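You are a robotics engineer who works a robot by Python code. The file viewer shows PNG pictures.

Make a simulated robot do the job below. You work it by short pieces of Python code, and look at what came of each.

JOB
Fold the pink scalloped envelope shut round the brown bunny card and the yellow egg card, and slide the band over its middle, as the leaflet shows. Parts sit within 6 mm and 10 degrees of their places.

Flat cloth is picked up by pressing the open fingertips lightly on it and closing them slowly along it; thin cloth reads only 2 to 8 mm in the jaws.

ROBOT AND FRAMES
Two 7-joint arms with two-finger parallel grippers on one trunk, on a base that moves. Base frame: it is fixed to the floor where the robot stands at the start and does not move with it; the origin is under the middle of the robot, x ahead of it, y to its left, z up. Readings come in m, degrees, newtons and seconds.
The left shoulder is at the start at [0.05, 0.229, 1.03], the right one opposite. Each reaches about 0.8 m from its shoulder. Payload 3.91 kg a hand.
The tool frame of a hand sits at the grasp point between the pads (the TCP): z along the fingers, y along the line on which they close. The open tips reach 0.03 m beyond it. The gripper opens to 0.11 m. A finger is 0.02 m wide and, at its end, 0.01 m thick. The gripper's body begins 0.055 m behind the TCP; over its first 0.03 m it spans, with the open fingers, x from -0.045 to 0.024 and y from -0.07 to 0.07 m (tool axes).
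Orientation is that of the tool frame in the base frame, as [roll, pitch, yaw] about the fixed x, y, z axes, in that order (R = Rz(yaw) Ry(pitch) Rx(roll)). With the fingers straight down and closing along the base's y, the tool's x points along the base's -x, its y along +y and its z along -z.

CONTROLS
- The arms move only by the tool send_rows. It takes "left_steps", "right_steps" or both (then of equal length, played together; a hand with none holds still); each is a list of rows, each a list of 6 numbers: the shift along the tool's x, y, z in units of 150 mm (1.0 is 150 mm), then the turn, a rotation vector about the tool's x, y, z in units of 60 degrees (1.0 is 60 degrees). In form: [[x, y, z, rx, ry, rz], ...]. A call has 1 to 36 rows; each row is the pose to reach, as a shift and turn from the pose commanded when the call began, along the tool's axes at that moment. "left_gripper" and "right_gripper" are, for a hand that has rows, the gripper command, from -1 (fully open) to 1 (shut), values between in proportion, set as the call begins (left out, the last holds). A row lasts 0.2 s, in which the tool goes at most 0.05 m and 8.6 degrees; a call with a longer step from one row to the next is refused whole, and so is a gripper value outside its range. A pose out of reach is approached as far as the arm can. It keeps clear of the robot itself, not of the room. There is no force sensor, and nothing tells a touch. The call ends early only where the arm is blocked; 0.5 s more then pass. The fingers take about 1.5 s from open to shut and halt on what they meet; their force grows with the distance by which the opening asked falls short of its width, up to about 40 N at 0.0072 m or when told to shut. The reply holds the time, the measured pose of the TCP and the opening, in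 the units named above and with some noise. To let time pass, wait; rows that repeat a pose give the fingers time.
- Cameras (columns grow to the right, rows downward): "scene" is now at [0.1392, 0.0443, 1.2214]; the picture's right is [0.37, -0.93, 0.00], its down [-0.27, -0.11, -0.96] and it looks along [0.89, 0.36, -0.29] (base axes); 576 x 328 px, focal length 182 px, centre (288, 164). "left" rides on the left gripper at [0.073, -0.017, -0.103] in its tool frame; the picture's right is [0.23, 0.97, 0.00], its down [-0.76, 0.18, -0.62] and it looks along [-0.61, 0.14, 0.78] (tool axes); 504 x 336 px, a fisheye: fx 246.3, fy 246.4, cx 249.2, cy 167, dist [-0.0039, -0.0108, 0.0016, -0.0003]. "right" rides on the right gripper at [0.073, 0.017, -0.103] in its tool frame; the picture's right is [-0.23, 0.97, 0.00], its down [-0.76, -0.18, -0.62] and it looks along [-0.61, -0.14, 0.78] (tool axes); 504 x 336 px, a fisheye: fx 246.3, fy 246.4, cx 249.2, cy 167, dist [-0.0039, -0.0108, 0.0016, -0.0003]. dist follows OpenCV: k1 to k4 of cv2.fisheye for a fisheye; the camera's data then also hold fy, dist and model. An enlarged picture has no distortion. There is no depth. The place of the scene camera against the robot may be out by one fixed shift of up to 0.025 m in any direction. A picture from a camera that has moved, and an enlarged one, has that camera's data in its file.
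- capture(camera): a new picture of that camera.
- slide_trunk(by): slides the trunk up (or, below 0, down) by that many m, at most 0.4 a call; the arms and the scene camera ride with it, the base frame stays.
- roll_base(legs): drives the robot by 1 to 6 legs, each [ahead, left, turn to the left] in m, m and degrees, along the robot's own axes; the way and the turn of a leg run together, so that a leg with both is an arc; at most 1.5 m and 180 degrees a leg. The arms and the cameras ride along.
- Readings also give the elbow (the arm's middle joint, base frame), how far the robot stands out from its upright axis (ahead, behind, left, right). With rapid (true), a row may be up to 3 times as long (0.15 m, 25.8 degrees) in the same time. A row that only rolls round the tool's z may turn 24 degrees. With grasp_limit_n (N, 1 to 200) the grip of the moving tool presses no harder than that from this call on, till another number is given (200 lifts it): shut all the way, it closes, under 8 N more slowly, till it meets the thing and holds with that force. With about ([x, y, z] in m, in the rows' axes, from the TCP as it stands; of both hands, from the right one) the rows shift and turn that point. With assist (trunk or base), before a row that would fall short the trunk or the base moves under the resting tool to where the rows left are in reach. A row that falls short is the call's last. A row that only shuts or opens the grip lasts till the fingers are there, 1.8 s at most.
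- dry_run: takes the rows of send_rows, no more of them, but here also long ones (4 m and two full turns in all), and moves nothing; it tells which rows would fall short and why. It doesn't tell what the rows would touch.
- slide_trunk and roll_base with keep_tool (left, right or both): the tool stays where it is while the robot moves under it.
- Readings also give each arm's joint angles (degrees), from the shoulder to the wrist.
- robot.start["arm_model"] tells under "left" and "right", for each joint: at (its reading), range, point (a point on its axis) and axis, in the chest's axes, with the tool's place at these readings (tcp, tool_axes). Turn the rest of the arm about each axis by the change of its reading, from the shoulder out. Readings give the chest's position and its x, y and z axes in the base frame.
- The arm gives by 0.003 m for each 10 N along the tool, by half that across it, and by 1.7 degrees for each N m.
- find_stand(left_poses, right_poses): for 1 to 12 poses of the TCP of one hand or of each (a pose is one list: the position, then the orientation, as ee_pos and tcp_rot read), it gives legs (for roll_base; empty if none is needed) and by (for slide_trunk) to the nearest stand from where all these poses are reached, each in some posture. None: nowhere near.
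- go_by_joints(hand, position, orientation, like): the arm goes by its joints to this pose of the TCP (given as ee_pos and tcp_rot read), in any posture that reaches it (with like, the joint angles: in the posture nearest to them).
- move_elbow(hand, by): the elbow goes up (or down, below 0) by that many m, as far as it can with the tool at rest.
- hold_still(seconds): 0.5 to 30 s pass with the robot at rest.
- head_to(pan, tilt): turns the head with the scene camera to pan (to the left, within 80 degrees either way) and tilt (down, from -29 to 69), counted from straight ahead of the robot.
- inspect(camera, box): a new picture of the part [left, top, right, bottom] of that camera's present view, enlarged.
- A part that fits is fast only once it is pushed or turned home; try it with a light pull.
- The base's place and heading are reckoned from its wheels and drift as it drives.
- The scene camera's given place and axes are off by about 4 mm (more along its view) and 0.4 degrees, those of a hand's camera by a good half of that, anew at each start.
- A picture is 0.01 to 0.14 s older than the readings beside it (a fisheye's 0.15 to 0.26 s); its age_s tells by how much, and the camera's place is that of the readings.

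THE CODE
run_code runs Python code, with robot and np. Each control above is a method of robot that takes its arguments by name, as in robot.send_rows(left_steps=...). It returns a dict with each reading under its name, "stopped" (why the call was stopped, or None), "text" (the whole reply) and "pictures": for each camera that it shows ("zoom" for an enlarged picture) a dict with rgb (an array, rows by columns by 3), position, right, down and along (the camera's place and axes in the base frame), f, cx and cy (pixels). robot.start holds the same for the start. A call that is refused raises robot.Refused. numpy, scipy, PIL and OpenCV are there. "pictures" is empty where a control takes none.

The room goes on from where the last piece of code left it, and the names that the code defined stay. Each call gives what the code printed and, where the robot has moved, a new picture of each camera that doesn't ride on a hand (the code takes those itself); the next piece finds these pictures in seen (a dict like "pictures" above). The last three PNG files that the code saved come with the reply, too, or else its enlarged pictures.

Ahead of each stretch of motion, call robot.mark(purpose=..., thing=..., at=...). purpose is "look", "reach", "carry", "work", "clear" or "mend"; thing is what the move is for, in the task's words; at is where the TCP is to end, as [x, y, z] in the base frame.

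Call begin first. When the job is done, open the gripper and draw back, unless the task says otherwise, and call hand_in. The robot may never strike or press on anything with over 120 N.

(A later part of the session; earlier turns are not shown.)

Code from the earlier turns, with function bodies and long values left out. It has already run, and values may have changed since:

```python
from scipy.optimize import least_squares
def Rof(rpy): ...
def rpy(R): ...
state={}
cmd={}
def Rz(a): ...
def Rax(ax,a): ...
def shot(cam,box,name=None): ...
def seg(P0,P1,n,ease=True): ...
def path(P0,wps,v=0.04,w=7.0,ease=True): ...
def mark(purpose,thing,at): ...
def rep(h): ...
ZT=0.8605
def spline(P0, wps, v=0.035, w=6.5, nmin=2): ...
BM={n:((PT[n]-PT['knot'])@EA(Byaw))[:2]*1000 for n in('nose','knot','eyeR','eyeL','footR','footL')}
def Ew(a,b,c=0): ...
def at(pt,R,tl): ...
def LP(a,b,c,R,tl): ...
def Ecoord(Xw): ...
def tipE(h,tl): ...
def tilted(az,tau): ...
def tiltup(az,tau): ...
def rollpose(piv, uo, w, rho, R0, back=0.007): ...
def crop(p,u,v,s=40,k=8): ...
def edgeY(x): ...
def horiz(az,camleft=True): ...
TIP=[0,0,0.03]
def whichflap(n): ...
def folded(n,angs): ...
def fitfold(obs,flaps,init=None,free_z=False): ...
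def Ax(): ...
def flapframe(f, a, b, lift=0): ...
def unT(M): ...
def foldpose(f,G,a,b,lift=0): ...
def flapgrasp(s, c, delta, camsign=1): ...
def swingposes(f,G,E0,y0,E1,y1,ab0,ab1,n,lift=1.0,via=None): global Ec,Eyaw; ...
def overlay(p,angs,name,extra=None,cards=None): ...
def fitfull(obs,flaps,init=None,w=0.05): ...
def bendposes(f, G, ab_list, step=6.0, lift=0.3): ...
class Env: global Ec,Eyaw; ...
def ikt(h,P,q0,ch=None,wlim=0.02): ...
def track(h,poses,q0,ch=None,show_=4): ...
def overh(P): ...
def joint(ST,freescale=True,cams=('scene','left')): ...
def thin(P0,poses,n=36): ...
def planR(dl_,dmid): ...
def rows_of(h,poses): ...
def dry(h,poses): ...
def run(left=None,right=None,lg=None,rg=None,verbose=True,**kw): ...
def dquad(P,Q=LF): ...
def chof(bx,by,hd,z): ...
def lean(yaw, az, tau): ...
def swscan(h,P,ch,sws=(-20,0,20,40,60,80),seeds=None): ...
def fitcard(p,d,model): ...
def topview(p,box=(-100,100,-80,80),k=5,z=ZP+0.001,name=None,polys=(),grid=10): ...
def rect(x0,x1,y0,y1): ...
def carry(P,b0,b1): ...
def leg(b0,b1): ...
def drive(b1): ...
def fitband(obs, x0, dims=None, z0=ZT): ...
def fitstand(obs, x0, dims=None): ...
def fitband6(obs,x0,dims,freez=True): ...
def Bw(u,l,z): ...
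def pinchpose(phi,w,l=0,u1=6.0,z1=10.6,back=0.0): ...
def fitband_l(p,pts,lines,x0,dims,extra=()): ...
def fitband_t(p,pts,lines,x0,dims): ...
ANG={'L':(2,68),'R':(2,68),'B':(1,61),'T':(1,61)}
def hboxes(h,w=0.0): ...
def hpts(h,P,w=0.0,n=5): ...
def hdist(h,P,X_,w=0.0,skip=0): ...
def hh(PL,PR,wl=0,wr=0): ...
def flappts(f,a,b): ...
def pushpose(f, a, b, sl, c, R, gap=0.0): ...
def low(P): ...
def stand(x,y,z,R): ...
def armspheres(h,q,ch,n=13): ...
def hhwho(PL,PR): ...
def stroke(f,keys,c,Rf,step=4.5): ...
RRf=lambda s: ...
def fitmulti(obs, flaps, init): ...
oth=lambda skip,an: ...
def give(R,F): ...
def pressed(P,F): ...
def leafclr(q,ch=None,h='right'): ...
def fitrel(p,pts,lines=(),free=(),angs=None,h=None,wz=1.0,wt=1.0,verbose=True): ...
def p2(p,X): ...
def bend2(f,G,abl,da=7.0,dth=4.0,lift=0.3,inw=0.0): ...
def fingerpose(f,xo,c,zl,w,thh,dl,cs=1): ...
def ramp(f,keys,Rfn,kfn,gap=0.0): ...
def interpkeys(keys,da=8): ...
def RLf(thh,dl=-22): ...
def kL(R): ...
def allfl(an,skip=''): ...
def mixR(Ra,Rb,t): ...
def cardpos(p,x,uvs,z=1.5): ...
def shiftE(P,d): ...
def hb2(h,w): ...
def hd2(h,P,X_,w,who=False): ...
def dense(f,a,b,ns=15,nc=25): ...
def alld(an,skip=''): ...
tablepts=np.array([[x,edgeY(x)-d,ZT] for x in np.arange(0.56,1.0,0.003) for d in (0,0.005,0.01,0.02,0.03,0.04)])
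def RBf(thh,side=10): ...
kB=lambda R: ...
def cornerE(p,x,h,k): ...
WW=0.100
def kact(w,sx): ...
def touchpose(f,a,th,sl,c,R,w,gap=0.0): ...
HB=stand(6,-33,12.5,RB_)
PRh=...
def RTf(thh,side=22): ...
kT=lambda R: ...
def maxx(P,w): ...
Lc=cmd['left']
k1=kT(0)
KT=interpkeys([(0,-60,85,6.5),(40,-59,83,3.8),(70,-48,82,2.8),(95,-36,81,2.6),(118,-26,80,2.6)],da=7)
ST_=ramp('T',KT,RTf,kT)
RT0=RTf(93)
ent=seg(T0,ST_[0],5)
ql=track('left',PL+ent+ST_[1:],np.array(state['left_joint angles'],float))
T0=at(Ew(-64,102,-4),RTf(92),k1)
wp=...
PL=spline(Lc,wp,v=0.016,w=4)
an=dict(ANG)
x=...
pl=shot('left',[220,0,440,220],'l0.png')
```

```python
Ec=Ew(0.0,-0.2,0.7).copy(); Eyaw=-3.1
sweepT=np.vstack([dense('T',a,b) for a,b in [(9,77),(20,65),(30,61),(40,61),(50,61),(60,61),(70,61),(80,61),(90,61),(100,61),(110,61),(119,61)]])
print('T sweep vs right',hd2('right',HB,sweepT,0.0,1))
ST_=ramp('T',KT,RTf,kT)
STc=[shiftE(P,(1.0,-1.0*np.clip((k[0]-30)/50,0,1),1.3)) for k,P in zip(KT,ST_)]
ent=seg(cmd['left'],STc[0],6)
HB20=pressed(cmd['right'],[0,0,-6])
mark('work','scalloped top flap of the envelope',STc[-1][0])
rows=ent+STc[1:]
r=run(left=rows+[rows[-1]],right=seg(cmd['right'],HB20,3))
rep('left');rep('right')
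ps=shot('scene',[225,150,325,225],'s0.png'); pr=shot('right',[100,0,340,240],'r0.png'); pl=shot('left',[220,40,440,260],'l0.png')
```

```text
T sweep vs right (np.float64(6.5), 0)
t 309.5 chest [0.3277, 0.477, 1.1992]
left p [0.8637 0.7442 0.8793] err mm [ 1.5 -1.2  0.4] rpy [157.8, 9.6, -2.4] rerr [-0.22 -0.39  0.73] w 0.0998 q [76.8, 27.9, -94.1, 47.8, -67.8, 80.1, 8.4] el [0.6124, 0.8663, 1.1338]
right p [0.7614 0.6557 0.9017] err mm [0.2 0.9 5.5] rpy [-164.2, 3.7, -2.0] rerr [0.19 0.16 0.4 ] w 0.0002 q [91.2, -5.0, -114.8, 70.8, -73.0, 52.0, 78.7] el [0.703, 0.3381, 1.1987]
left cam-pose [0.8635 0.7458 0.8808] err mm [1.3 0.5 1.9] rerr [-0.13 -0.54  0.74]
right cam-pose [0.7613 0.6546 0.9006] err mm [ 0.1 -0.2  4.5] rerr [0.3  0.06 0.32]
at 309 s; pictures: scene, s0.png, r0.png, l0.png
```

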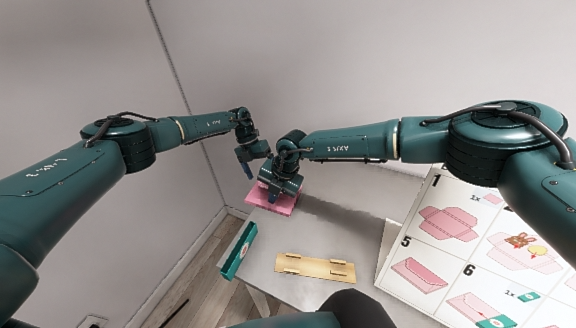

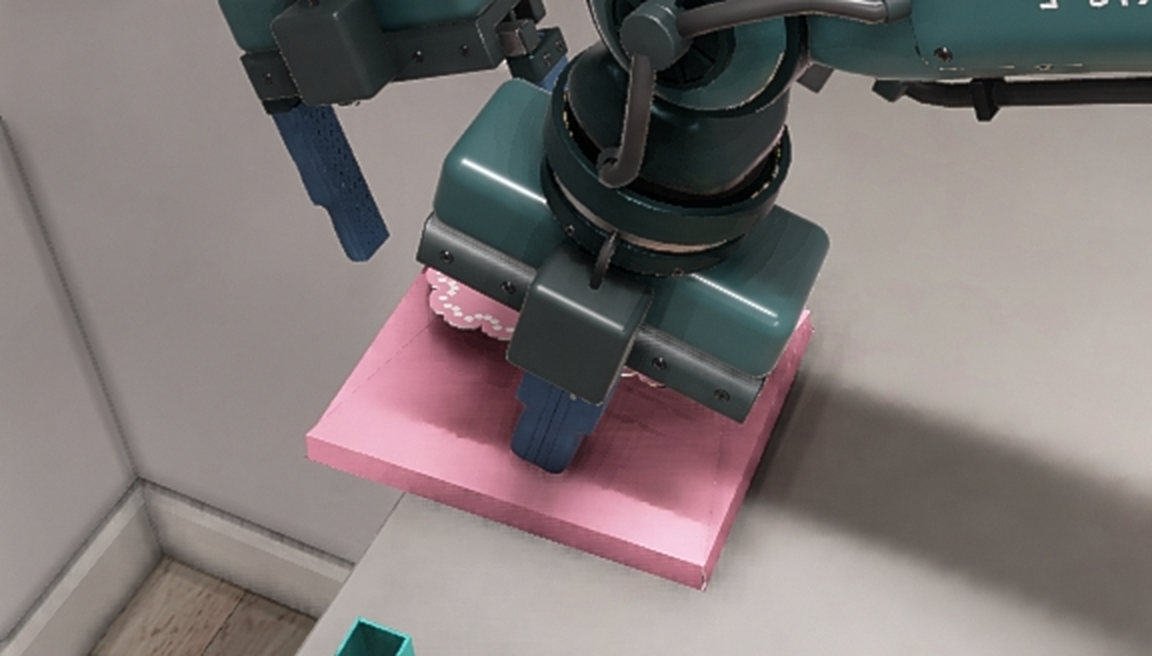

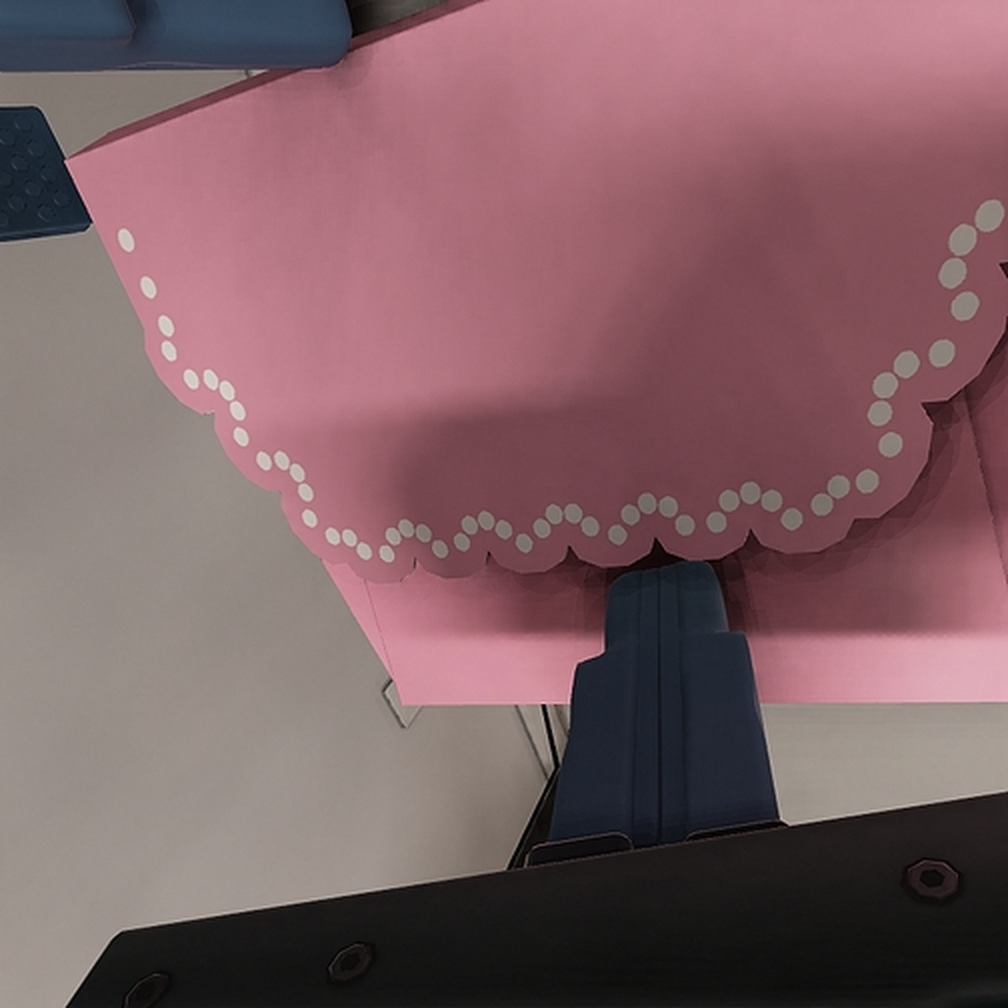

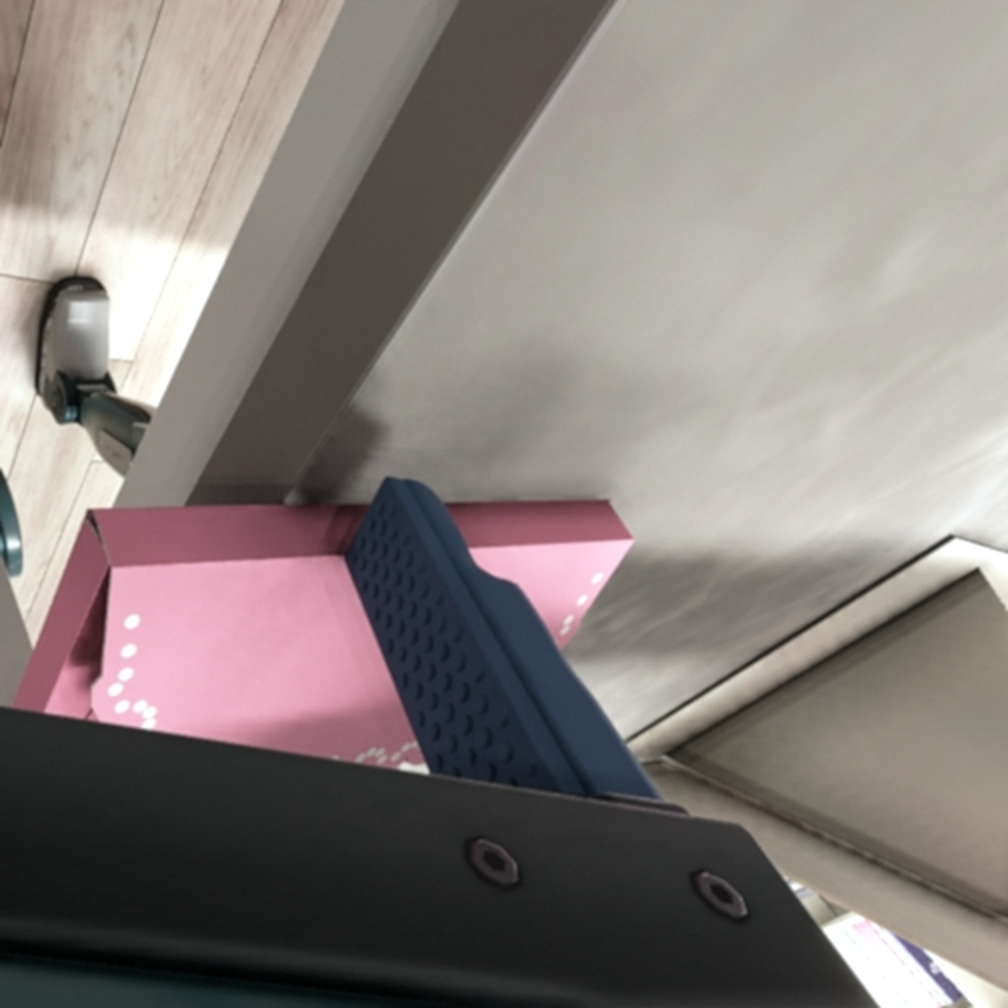

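```python
ANG['L']=(97,94); ANG['R']=(101,90); ANG['B']=(93,91)
an=dict(ANG); an['T']=(115,55)
x,an3,dL=fitrel(pl,{'TL':(89,510),'TR':(609,500),'gTL':(111,568),'gTR':(633,539)},
  [('iLt','iLb',(14,705)),('gLt','gLb',(46,710)),((-73.7,72.2,0),(-73.7,72.2,0),(0,0))][:2],['Ta'],angs=an,h='left',wz=0.3,wt=1)
dB=cornerE(pl,x,'left',kact(WW,-1))
x,an4,dR=fitrel(pr,{'gTL':(66,160),'gBL':(401,704)},
  [('gTL','gTR',(485,0)),('TL','TR',(130,127)),('TL','TR',(440,6)),('gBL','gBR',(1005,702)),('gLb','gLt',(326,562)),('gBL','bf3',(367,582)),('gBR','bf0',(968,400)),('gBR','bf0',(1004,580))],['Ta','Ba'],angs=an,h='right',wz=0.5,wt=1)
x2,an2=fitrel(ps,{'BR':(703,590),'BL':(306,456),'gBR':(701,567),'gBL':(306,434),'TR':(814,328)},[('gLb','gLt',(420,277))],['Ba'],angs=an)
```

```text
dE [-1.4  -1.7  -0.21  0.94 -0.06 -0.17] angles {'Ta': 99.2} sd [0.9 0.7 0.8 0.3 0.3 0.3 2.3] rms 0.62
tip in E [-69.3  64.6  -6.6] cmd tip [-71.4  60.   -9. ] diff [2.  4.6 2.3]
corner (z over table) [-23.   57.6  14.1] cmd [-25.   53.4  11.2]
dE [-0.24  1.59 -1.07  0.63  0.03 -0.25] angles {'Ta': 98.6, 'Ba': 92.3} sd [0.2 0.2 0.4 0.1 0.2 0.2 0.9 1.3] rms 0.52
tip in E [  5.2 -34.6  12.4] cmd tip [  5.3 -33.    6.8] diff [-0.  -1.6  5.6]
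dE [-1.84 -2.07  0.39  0.24  0.21 -0.2 ] angles {'Ba': 92.0} sd [0.5 0.7 0.9 0.3 0.3 0.3 3.5] rms 0.69
at 309 s; pictures: none, as the robot has not moved
```

```python
Lc=cmd['left']
rows=[shiftE(Lc,d) for d in [(0,1.5,-0.5),(0.3,2.0,-2.0),(0.8,1.0,-2.8),(1.5,-0.7,-2.9),(2.3,-2.3,-2.9),(3,-3.6,-3.0),(3.3,-4.2,-3.1)]]
r=run(left=rows+[rows[-1]])
rep('left');rep('right')
ps=shot('scene',[225,150,325,225],'s0.png'); pr=shot('right',[100,0,340,240],'r0.png'); pl=shot('left',[220,40,440,260],'l0.png')
```

```text
t 311.1 chest [0.3275, 0.4769, 1.1992]
left p [0.8625 0.7436 0.8787] err mm [4.7 1.3 2.9] rpy [157.5, 9.5, -2.0] rerr [-0.51 -0.48  1.18] w 0.0998 q [76.6, 28.5, -93.9, 49.0, -67.7, 79.4, 9.1] el [0.6117, 0.8723, 1.1329]
left cam-pose [0.8615 0.7446 0.8787] err mm [3.7 2.3 2.9] rerr [-0.67 -0.7   1.14]
right cam-pose [0.7607 0.6547 0.9002] err mm [-0.5 -0.   4. ] rerr [0.12 0.31 0.19]
at 311 s; pictures: scene, s0.png, r0.png, l0.png
```

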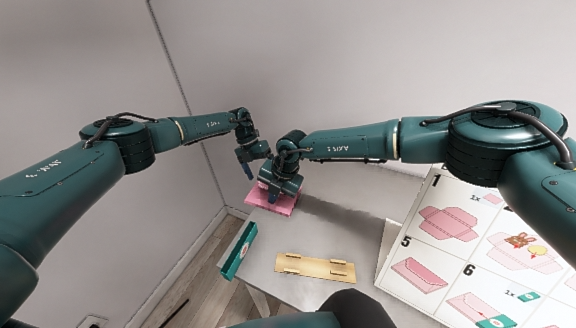

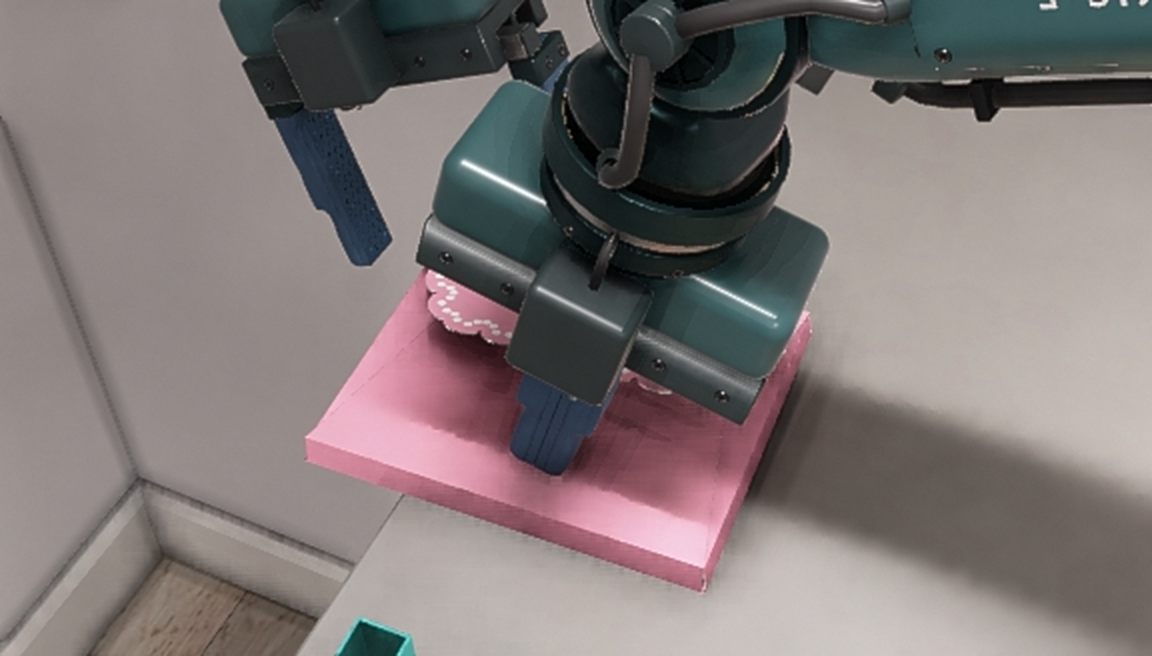

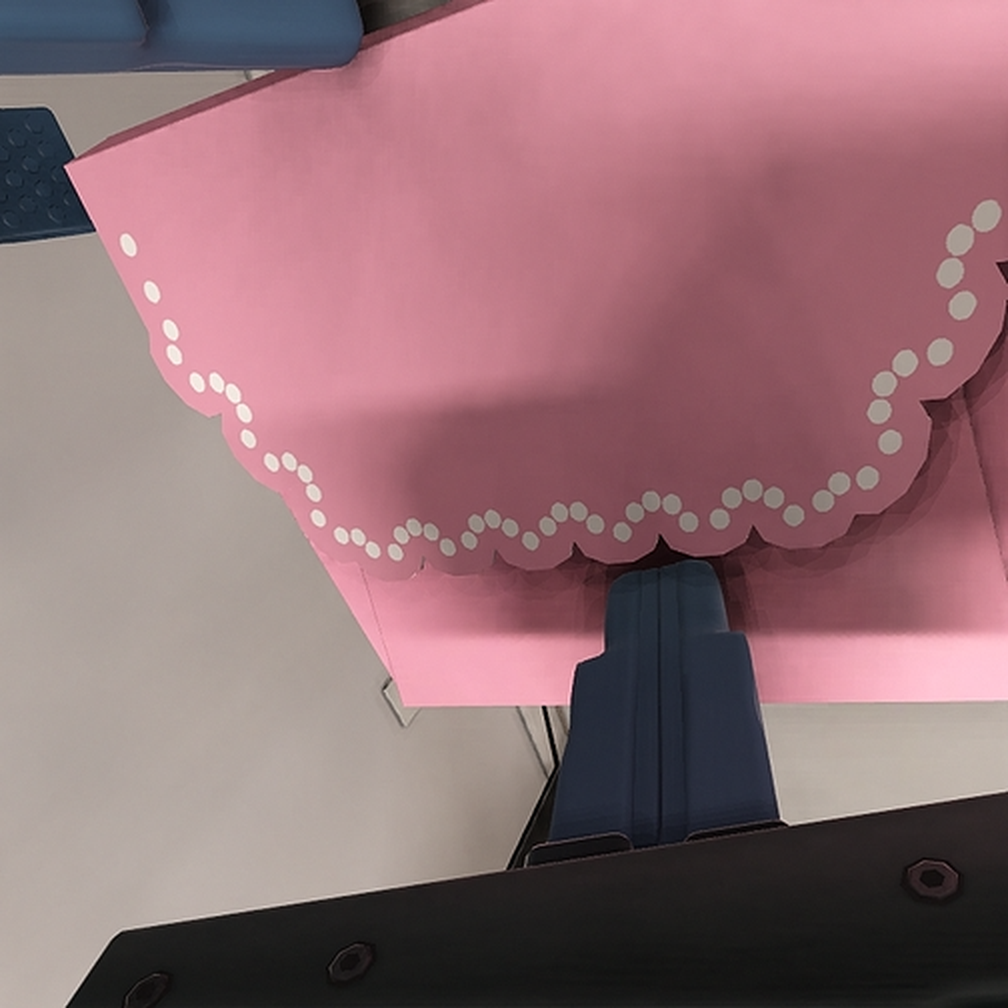

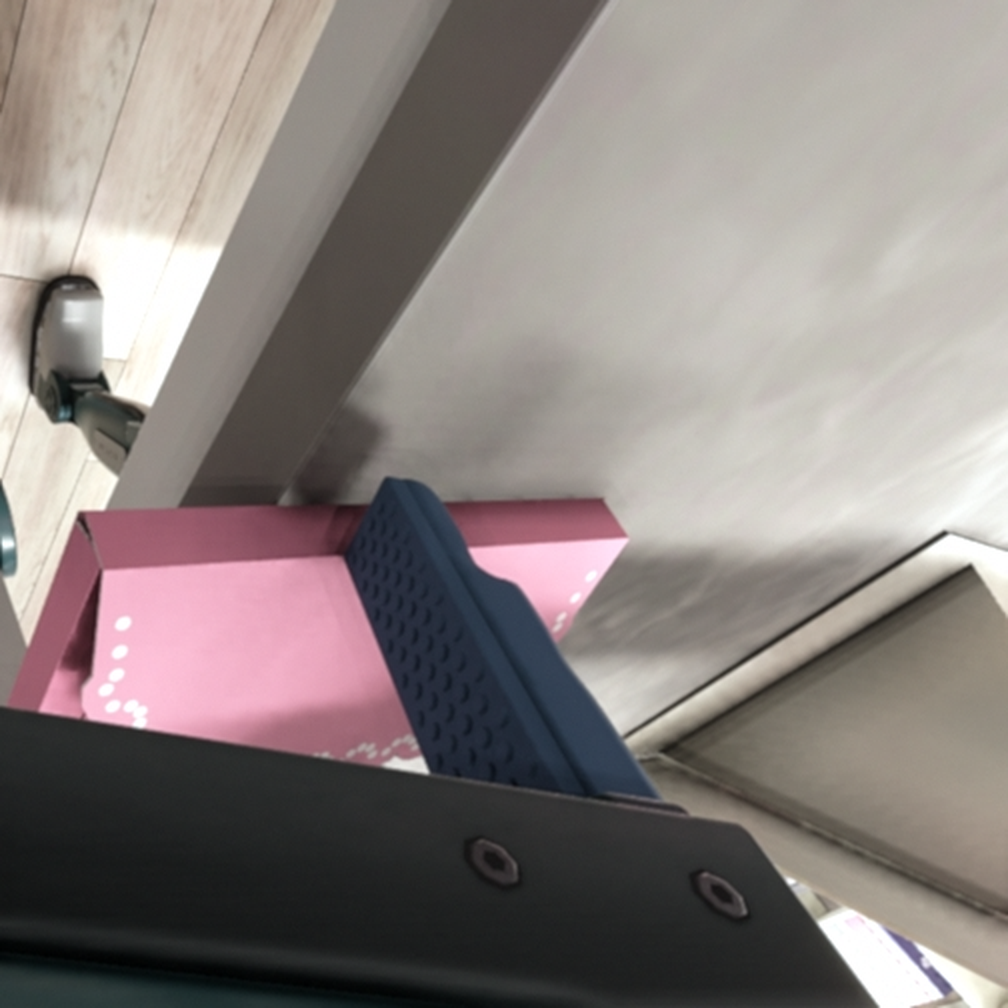

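```python
Ec=Ew(-1.2,-1.4,0.7).copy(); Eyaw=-2.6
Lc=cmd['left']; RTp=RTf(82)
back=[at(Ew(*e),mixR(Lc[1],RTp,t),k1) for e,t in [((-22,56,10.5),0.1),((-23,62,12),0.3),((-24,67,16),0.6)]]
push=[touchpose('T',a,th,sl,-25,RTp,WW,g) for a,th,sl,g in [(60,121,14,3),(61,124,23,0.5),(65,132,28,0),(69,141,31,0),(73,150,33,0),(77,159,35,0),(80,167,37,0),(82,174,40,0),(83,178,42,0)]]
Rc=cmd['right']
for P in back+push: print(Ecoord(P[0]+P[1]@k1).round(1),Ecoord(P[0]+P[1]@kact(WW,1)).round(1),'hh',round(hh(P,HB,WW,0)*1000))
RT_=lean(Eyaw,-80,16); HT=stand(46,28,13.5,RT_)
PRt=spline((Rc[0]+np.array([0,0,0.008]),Rc[1]),[at(Ew(14,-30,26),Rc[1],TIP),at(Ew(36,2,34),RT_,TIP),(HT[0]+np.array([0,0,0.008]),RT_),HT],v=0.014,w=4)
print([round(hh(push[-1],P,WW,0)*1000) for P in PRt],[hd2('right',P,dense('T',83,95),0) for P in PRt])
qq=track('right',PRt,np.array(state['right_joint angles'],float)); print([round(leafclr(q),3) for q in qq])
```

```text
[-22.   56.   10.5] [-21.8  75.7   7.1] hh 61
[-23.  62.  12.] [-22.9  81.7   8.7] hh 66
[-24.  67.  16.] [-23.9  86.8  12.9] hh 69
[-25.   61.3  25.5] [-25.   81.1  22.7] hh 61
[-25.   53.3  31.5] [-25.   73.1  28.7] hh 53
[-25.   46.1  33.4] [-25.   65.9  30.6] hh 46
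[-25.   39.9  32.5] [-25.   59.7  29.7] hh 40
[-25.   34.5  29.8] [-25.   54.3  27. ] hh 35
[-25.   29.4  26.1] [-25.   49.2  23.3] hh 30
[-25.   25.3  22.1] [-25.   45.1  19.3] hh 27
[-25.   21.2  18.7] [-25.   41.   15.9] hh 24
[-25.   18.7  17.4] [-25.   38.5  14.6] hh 22
[26, 30, 35, 42, 47, 51, 50, 47] [np.float64(13.1), np.float64(13.3), np.float64(12.2), np.float64(14.9), np.float64(15.3), np.float64(12.0), np.float64(7.1), np.float64(0.0)]
max err 0.0 at 5/8 margins [77. 19. 33. 63. 91. 58. 92.] end [  89.    1. -112.   65.  -71.   57.   67.]
[0.041, 0.04, 0.036, 0.03, 0.025, 0.017, 0.013, 0.009]
at 311 s; pictures: none, as the robot has not moved
```

```python
mark('work','scalloped top flap of the envelope',push[-1][0])
rows=back+push
r=run(left=rows+[rows[-1]])
rep('left')
ps=shot('scene',[225,150,325,225],'s0.png'); pr=shot('right',[100,0,340,240],'r0.png'); pl=shot('left',[220,40,440,260],'l0.png')
Rc=cmd['right']
for x_,y_,az,tau in ((40,28,-70,8),(40,28,-60,6),(40,28,-90,5),(40,28,-120,8),(40,28,-30,8),(38,28,-90,2)):
    RT_=lean(Eyaw,az,tau); HT=stand(x_,y_,13.5,RT_)
    PRt=spline((Rc[0]+np.array([0,0,0.008]),Rc[1]),[at(Ew(14,-30,26),Rc[1],TIP),at(Ew(x_-6,2,34),mixR(Rc[1],RT_,0.6),TIP),(HT[0]+np.array([0,0,0.008]),RT_),HT],v=0.014,w=4)
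    qq=track('right',PRt,np.array(state['right_joint angles'],float)); print(x_,y_,az,tau,round(min(leafclr(q) for q in qq),3),min(round(hh(cmd['left'],P,WW,0)*1000) for P in PRt))
```

```text
t 314.5 chest [0.3274, 0.477, 1.1992]
left p [0.8258 0.7492 0.8853] err mm [ 0.5  0.4 -0.2] rpy [157.9, 7.8, -2.7] rerr [-0.11 -0.2  -0.09] w 0.0997 q [77.0, 38.3, -94.5, 66.7, -70.3, 75.1, 15.5] el [0.5811, 0.9142, 1.1394]
left cam-pose [0.8255 0.7503 0.885 ] err mm [ 0.2  1.5 -0.5] rerr [-0.1  -0.25 -0.07]
max err 0.0 at 5/8 margins [76. 16. 33. 54. 91. 50. 92.] end [  89.   -7. -113.   56.  -71.   65.   68.]
40 28 -70 8 0.034 26
max err 0.0 at 5/8 margins [76. 14. 33. 51. 91. 47. 92.] end [  89.   -9. -113.   53.  -71.   68.   67.]
40 28 -60 6 0.039 22
max err 0.0 at 5/8 margins [76. 15. 32. 55. 91. 50. 92.] end [  91.   -8. -115.   57.  -73.   65.   71.]
40 28 -90 5 0.041 21
max err 0.0 at 4/7 margins [75. 17. 30. 62. 87. 55. 92.] end [  93.   -6. -117.   64.  -77.   59.   76.]
40 28 -120 8 0.041 26
max err 0.0 at 5/8 margins [77. 12. 33. 44. 91. 42. 92.] end [  87.  -11. -112.   46.  -68.   73.   62.]
40 28 -30 8 0.04 19
max err 0.0 at 4/7 margins [76. 12. 32. 51. 91. 47. 92.] end [  90.  -11. -115.   53.  -73.   68.   70.]
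38 28 -90 2 0.041 14
at 315 s; pictures: scene, s0.png, r0.png, l0.png
```

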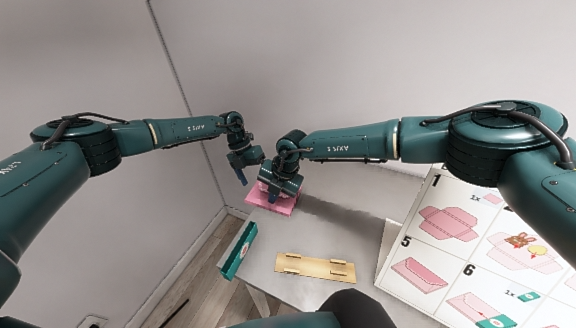

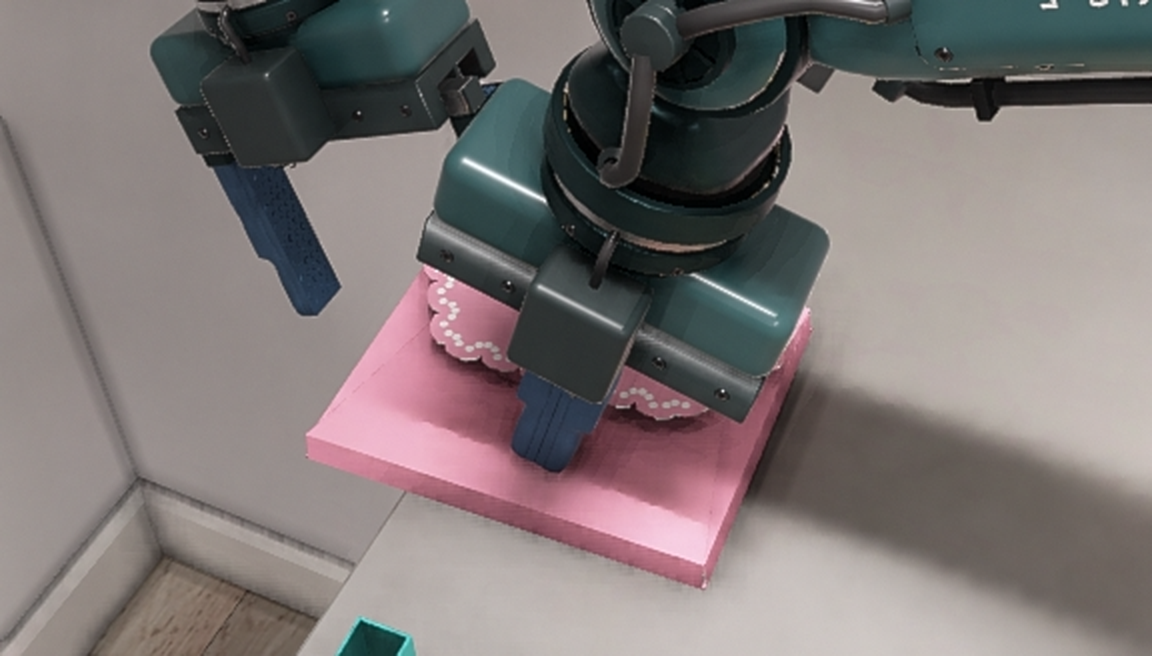

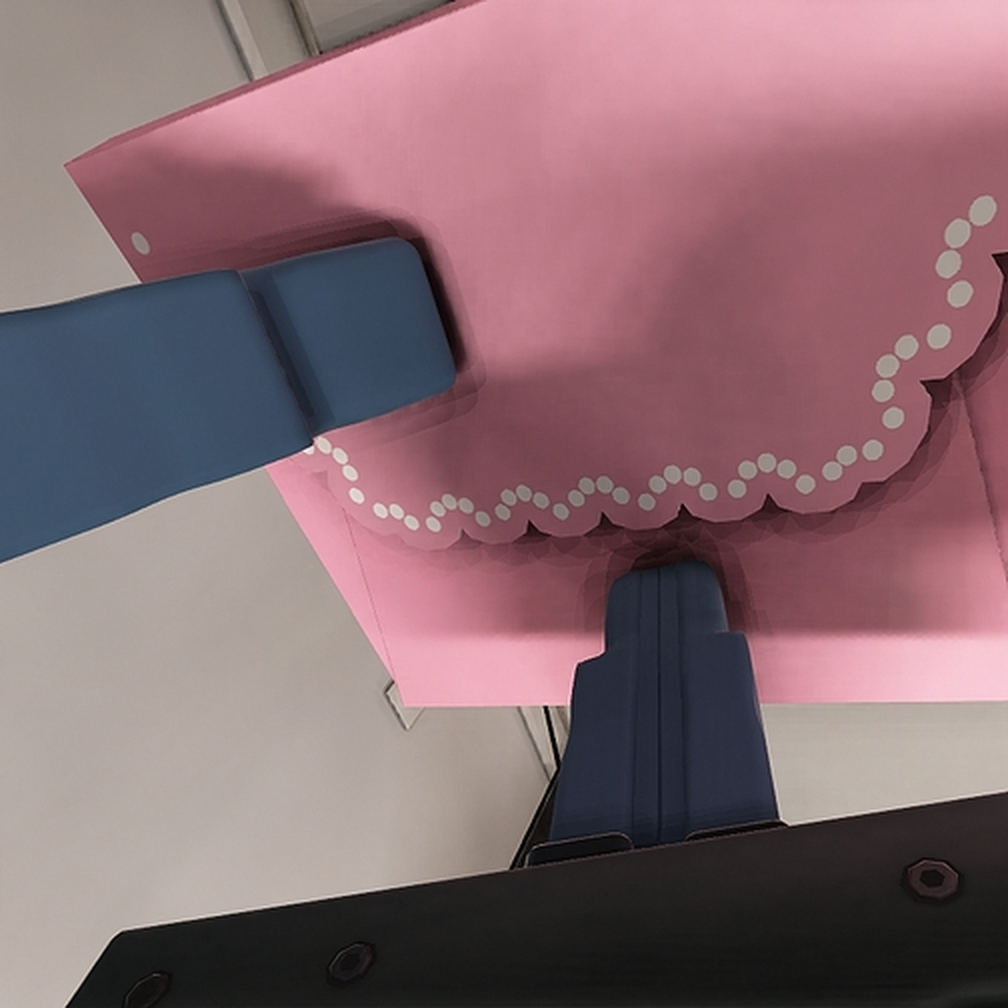

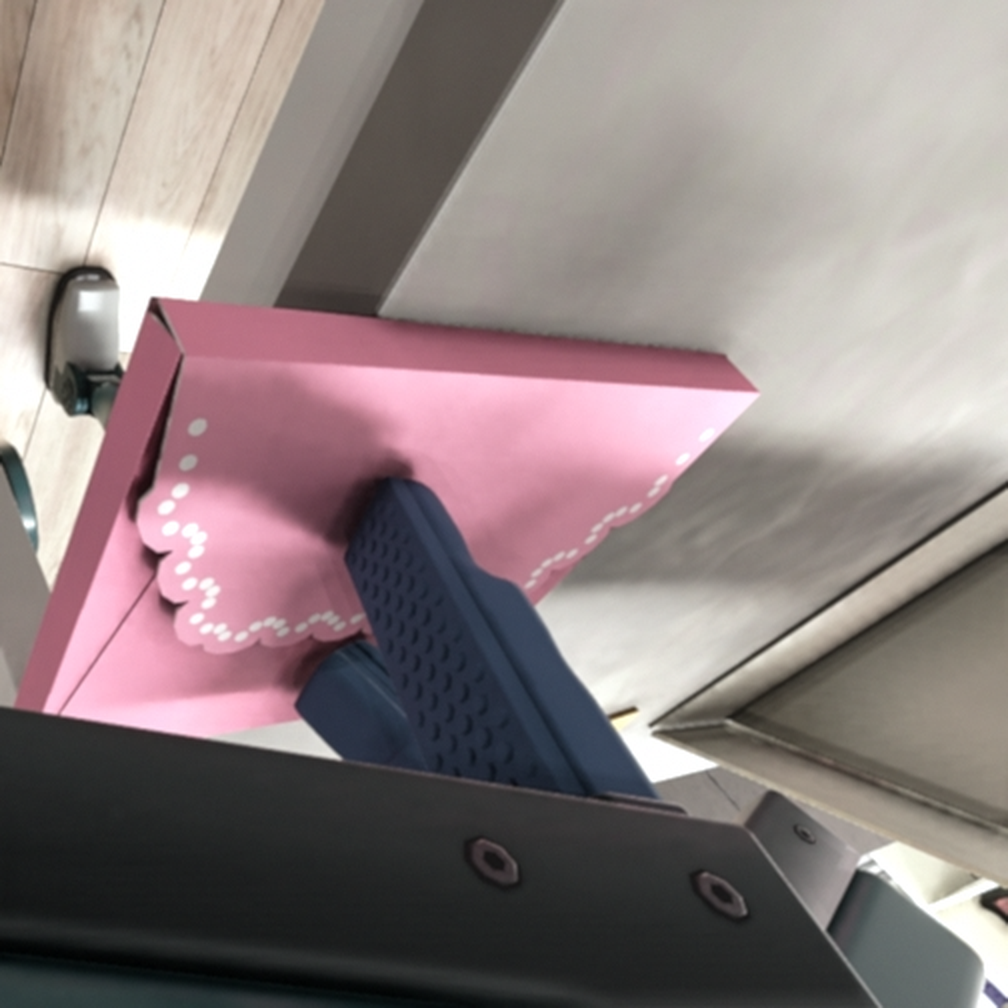

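```python
an=dict(ANG); an['T']=(98,78)
x,an3,dL=fitrel(pl,{'TL':(152,297),'TR':(725,355),'gTL':(185,356),'gTR':(759,392),'gLt':(180,356)},
  [('iLt','iLb',(15,705)),('gLt','gLb',(44,708)),('gBL','bf3',(63,710)),('gBL','bf3',(155,572)),('gBL','gBR',(215,734))],['Ta'],angs=an,h='left',wz=0.3,wt=1)
dB=cornerE(pl,x,'left',kact(WW,1))
x,an4,dR=fitrel(pr,{'gTL':(64,164),'gBL':(402,706)},
  [('gTL','gTR',(486,0)),('TL','TR',(130,130)),('TL','TR',(445,4)),('gBL','gBR',(1005,702)),('gLb','gLt',(268,466)),('gBL','bf3',(348,520)),('gBR','bf0',(962,390)),('gBR','bf0',(1003,580))],['Ta','Ba'],angs=an,h='right',wz=0.5,wt=1)
```

```text
dE [-2.59  1.54 -0.28  0.57  0.24  0.11] angles {'Ta': 95.0} sd [0.6 0.4 0.5 0.1 0.2 0.2 1.4] rms 1.33
tip in E [-70.   25.4  -3. ] cmd tip [-71.4  26.   -2.5] diff [ 1.4 -0.6 -0.5]
corner (z over table) [-23.5  37.4  15. ] cmd [-25.   38.5  14.6]
dE [ 2.95  3.44 -2.52  0.1   0.06 -0.38] angles {'Ta': 98.6, 'Ba': 92.2} sd [0.2 0.2 0.3 0.1 0.3 0.2 0.9 0.9] rms 0.71
tip in E [  5.5 -34.6  12.2] cmd tip [  6.2 -31.6   6.8] diff [-0.7 -3.   5.4]
at 315 s; pictures: none, as the robot has not moved
```

```python
RT_=lean(Eyaw,-105,7); HT=stand(42,26,15.0,RT_); HTp=pressed(stand(42,26,11.6,RT_),[0,0,-11])
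Rfree=(Rc[0]+np.array([0,0,0.007]),Rc[1])
PRt=seg(Rc,Rfree,2)+spline(Rfree,[at(Ew(12,-31,28),Rc[1],TIP),at(Ew(35,0,35),mixR(Rc[1],RT_,0.6),TIP),(HT[0]+np.array([0,0,0.008]),RT_),HT],v=0.014,w=4)+seg(HT,HTp,3)
qq=track('right',PRt,np.array(state['right_joint angles'],float)); m=min(leafclr(q) for q in qq); print(m,[hd2('right',P,dense('T',97,78),0) for P in PRt])
assert m>0.025
mark('work','scalloped top flap of the envelope (hold it shut)',HT[0])
r=run(right=PRt+[PRt[-1]])
print('leaf',leafclr(np.array(state['right_joint angles'])))
rep('left');rep('right')
ps=shot('scene',[225,150,325,225],'s0.png'); pr=shot('right',[100,0,340,240],'r0.png'); pl=shot('left',[220,40,440,260],'l0.png')
```

```text
max err 0.0 at 7/13 margins [76. 17. 32. 60. 87. 53. 92.] end [  90.   -6. -115.   62.  -77.   62.   74.]
0.03565213150229325 [np.float64(9.6), np.float64(9.9), np.float64(10.2), np.float64(11.1), np.float64(10.4), np.float64(13.2), np.float64(13.9), np.float64(10.8), np.float64(6.0), np.float64(0.0), np.float64(0.0), np.float64(0.0), np.float64(0.0)]
t 317.5 chest [0.3279, 0.4773, 1.1992]
right p [0.8152 0.6217 0.9023] err mm [0.4 0.5 2.4] rpy [-173.1, -1.4, -2.7] rerr [ 0.07  0.1  -0.01] w 0.0002 q [92.2, -6.6, -117.2, 61.7, -73.3, 60.3, 73.1] el [0.7012, 0.3405, 1.199]
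leaf 0.041576063858449114
left cam-pose [0.8258 0.7505 0.8845] err mm [ 0.6  1.7 -1. ] rerr [-0.08 -0.22 -0.07]
right cam-pose [0.817  0.6179 0.9018] err mm [ 2.2 -3.3  1.9] rerr [-0.03  0.05 -0.11]
at 318 s; pictures: scene, s0.png, r0.png, l0.png
```

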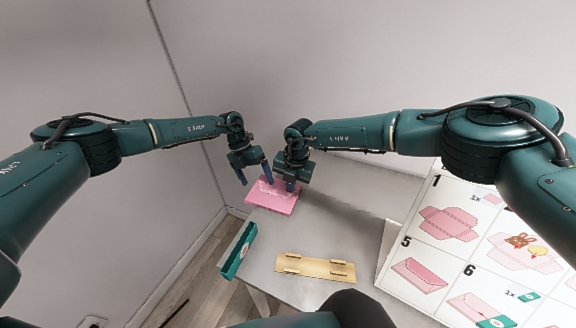

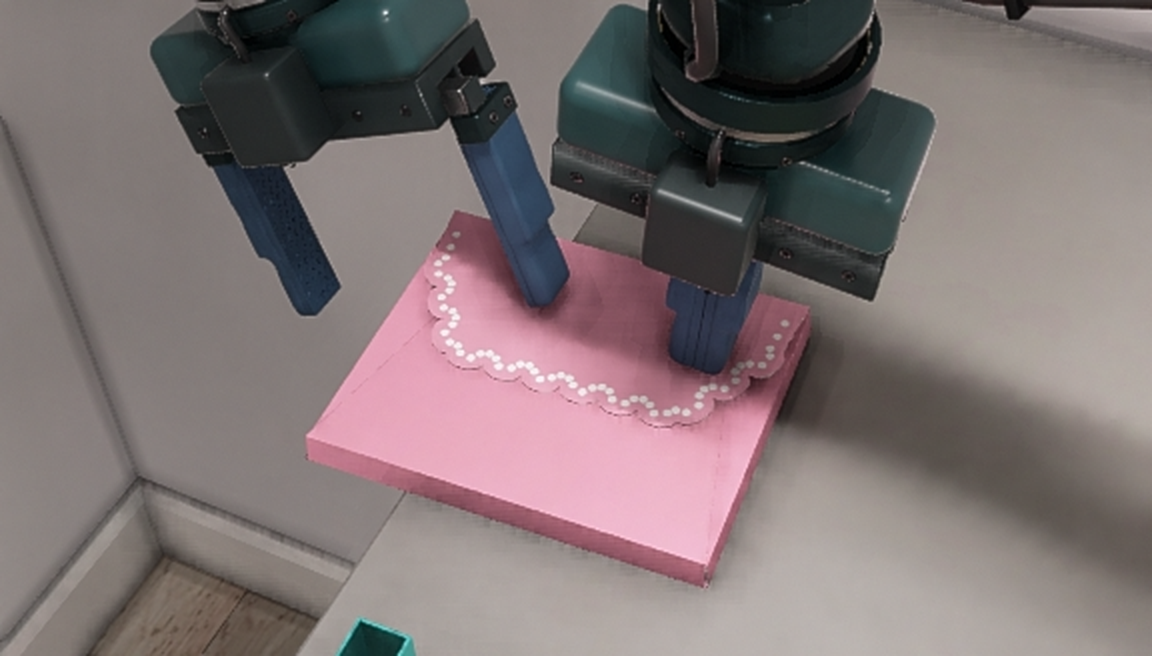

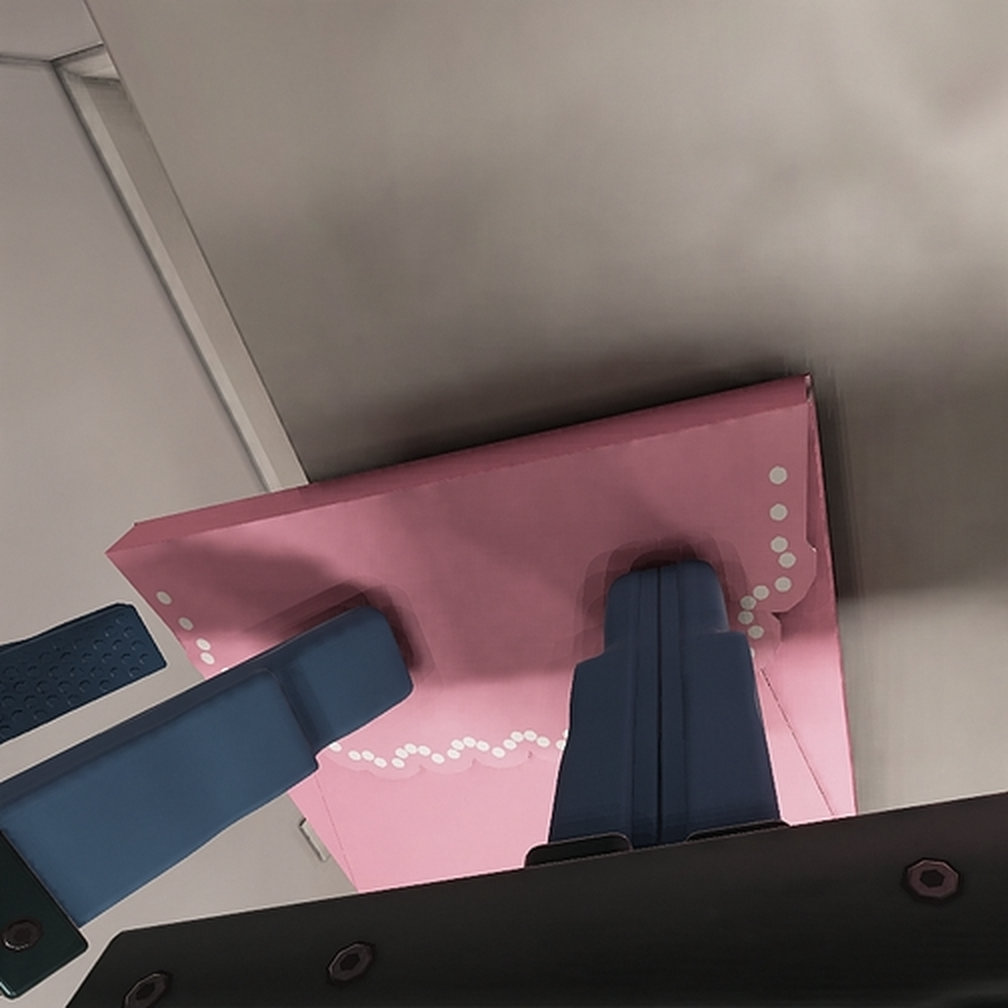

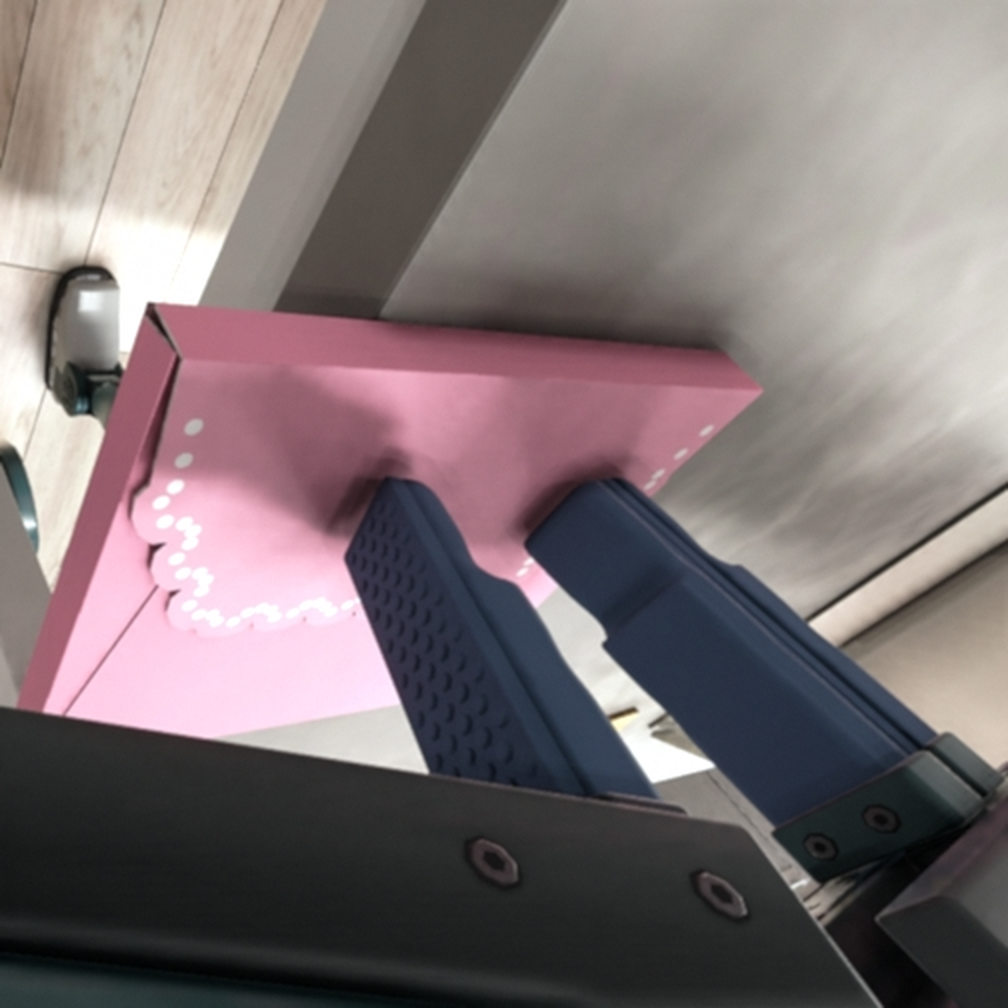

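```python
an=dict(ANG); an['T']=(96,87)
x,an4,dR=fitrel(pr,{'gTL':(106,552),'gTR':(808,404),'TR':(811,374),'TL':(136,522)},
  [('gBL','bf3',(323,790)),('gBL','bf3',(358,888)),('gBR','bf0',(764,672)),('gBR','bf0',(836,815)),('iRt','iRb',(839,595)),('gLb','gLt',(290,800))],['Ta'],angs=an,h='right',wz=0.5,wt=1)
x2,an2=fitrel(ps,{'BR':(706,586),'BL':(306,458),'gBR':(703,566),'gBL':(306,436),'gTR':(809,306),'gTL':(456,210)},[],['Ba','Ta'],angs=an)
pa=shot('scene',[385,215,576,328],'lf.png'); pb=shot('scene',[195,210,295,290],'bd.png')
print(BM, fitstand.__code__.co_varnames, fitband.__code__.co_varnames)
```

```text
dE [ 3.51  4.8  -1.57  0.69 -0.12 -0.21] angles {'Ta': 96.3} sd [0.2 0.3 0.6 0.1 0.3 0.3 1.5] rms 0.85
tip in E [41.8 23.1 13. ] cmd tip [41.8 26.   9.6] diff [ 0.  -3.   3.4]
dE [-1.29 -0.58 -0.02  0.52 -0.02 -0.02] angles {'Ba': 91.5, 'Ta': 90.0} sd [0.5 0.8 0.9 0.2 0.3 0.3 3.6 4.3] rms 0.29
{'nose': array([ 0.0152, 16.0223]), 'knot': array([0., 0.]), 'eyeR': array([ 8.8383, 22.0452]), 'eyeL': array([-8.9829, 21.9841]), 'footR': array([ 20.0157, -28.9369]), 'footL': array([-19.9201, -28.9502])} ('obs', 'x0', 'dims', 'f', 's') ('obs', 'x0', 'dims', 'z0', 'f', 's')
at 318 s; pictures: lf.png, bd.png
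```

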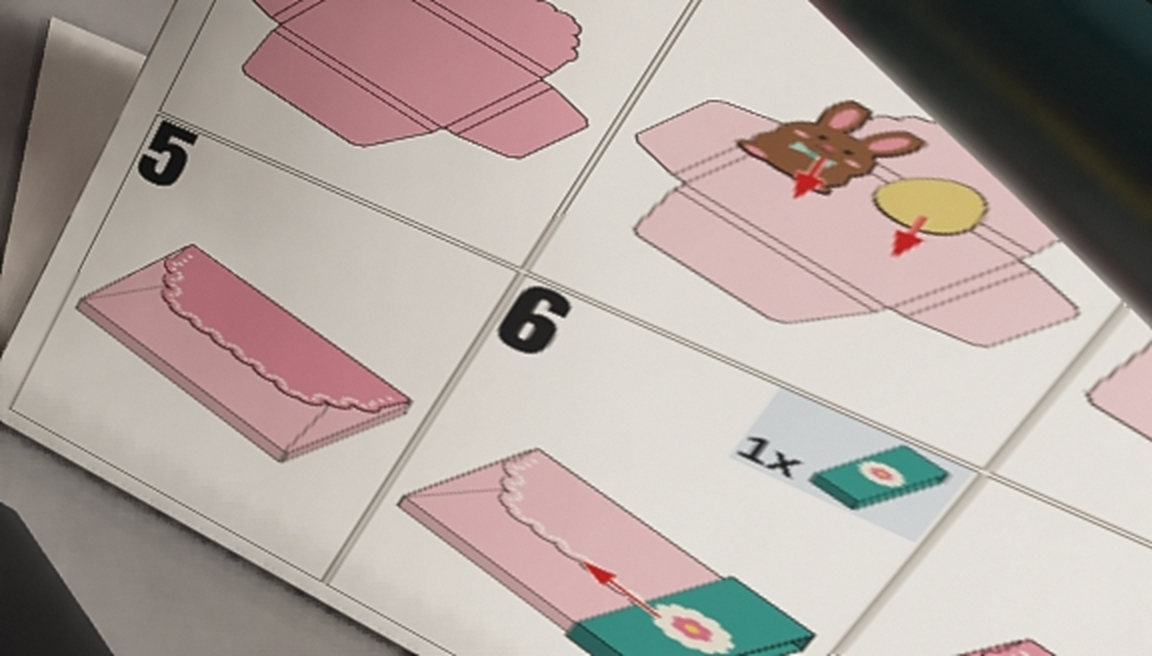

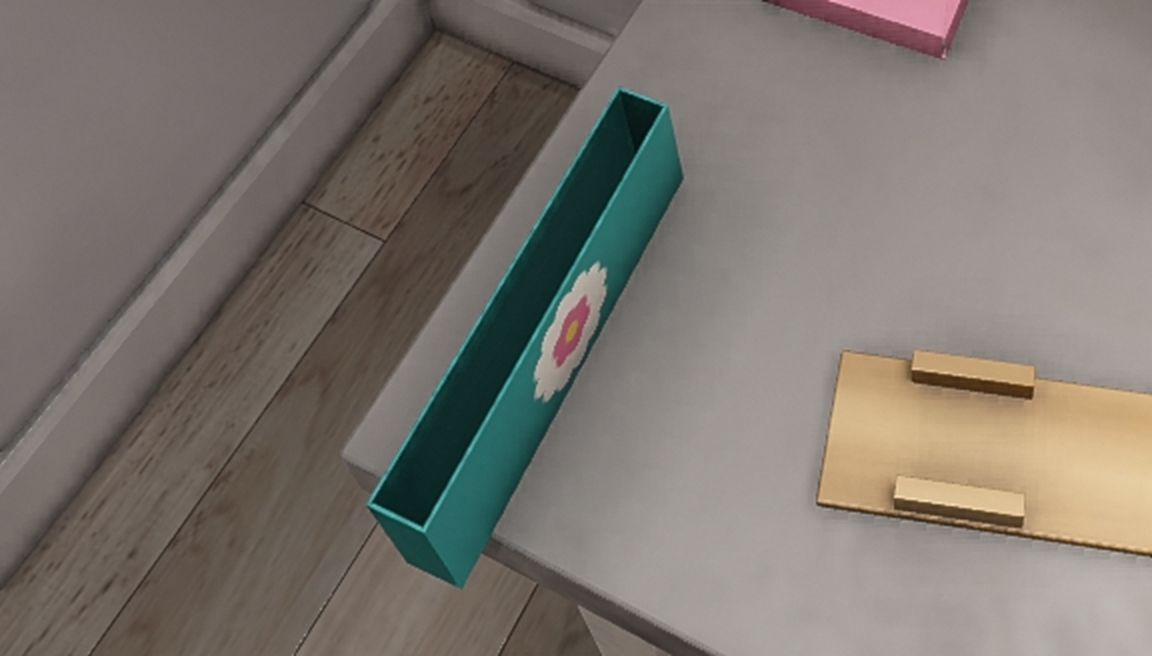

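```python
ANG['T']=(96,87); Ec=Ew(-0.6,0.6,0.7).copy(); Eyaw=-2.1
BW,BLn,BH=45.4,124.5,17.3
def fitstand2(obs,x0):
    def Wp(x,k): return np.array([x[0],x[1],ZT])+Rz(x[2])@np.array([k[0]*BLn/2,k[1]*BH/2,k[2]*BW])/1000
    def f(x): return np.concatenate([p2(p,Wp(x,k))-uv for p,d in obs for k,uv in d.items()])
    s=least_squares(f,x0,x_scale=[.001,.001,1]); print(s.x.round(4),'rms %.2f'%np.sqrt(np.mean(s.fun**2))); return s.x
xb=fitstand2([(pb,{(1,1,1):(620,89),(1,-1,1):(667,104),(-1,-1,1):(424,530),(-1,1,1):(370,505),(1,-1,0):(683,178),(-1,-1,0):(461,588)})],[0.6,0.676,-3])
print('edge in E',[round(float(Ecoord(np.array([x,edgeY(x),ZT]))[0]),1) for x in (0.728,0.79,0.853)],Ec)
ql0=np.array(state['left_joint angles'],float)
for sk in (-10,0,10):
    Rp=Rz(xb[2])@Rax(np.array([0,1.,0]),sk)@Rof([180,0,0])
    Pp=(np.array([xb[0],xb[1],ZT+0.0454-0.019])-Rp@TIP,Rp)
    pp=path(cmd['left'],[(Pp[0]+np.array([0,0,0.04]),Rp),Pp],v=0.03,w=5)
    print(sk,rpy(Rp)); qq=track('left',pp,ql0); print('  ',dry('left',pp))
```

```text
[ 0.5977  0.6763 -3.2564] rms 2.29
edge in E [-34.5, -31.3, -27.9] [0.7923 0.6682 0.8612]
-10 [180.     -10.      -3.2564]
max err 7.4 at 10/13 margins [78. 64. 33.  0. 42. 35. 86.] end [  88.   53. -114.  143. -122.   75.   86.]
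   left hand would fall short: row 11 (row 11: joint 4 at its end (1 is at the shoulder); short by 0.007 m and 1.0 degrees; another posture of the arm reaches the last pose; with assist the robot looks for a place from which the rows are in reach)
0 [180.       0.      -3.2564]
max err 0.0 at 3/13 margins [81. 64. 41.  5. 56. 33. 95.] end [  84.   52. -106.  136. -108.   79.   77.]
   every row is in reach
10 [180.      10.      -3.2564]
max err 0.0 at 2/13 margins [ 80.  63.  41.  13.  69.  31. 101.] end [  85.   48. -106.  128.  -95.   80.   71.]
   every row is in reach
at 318 s; pictures: scene
```

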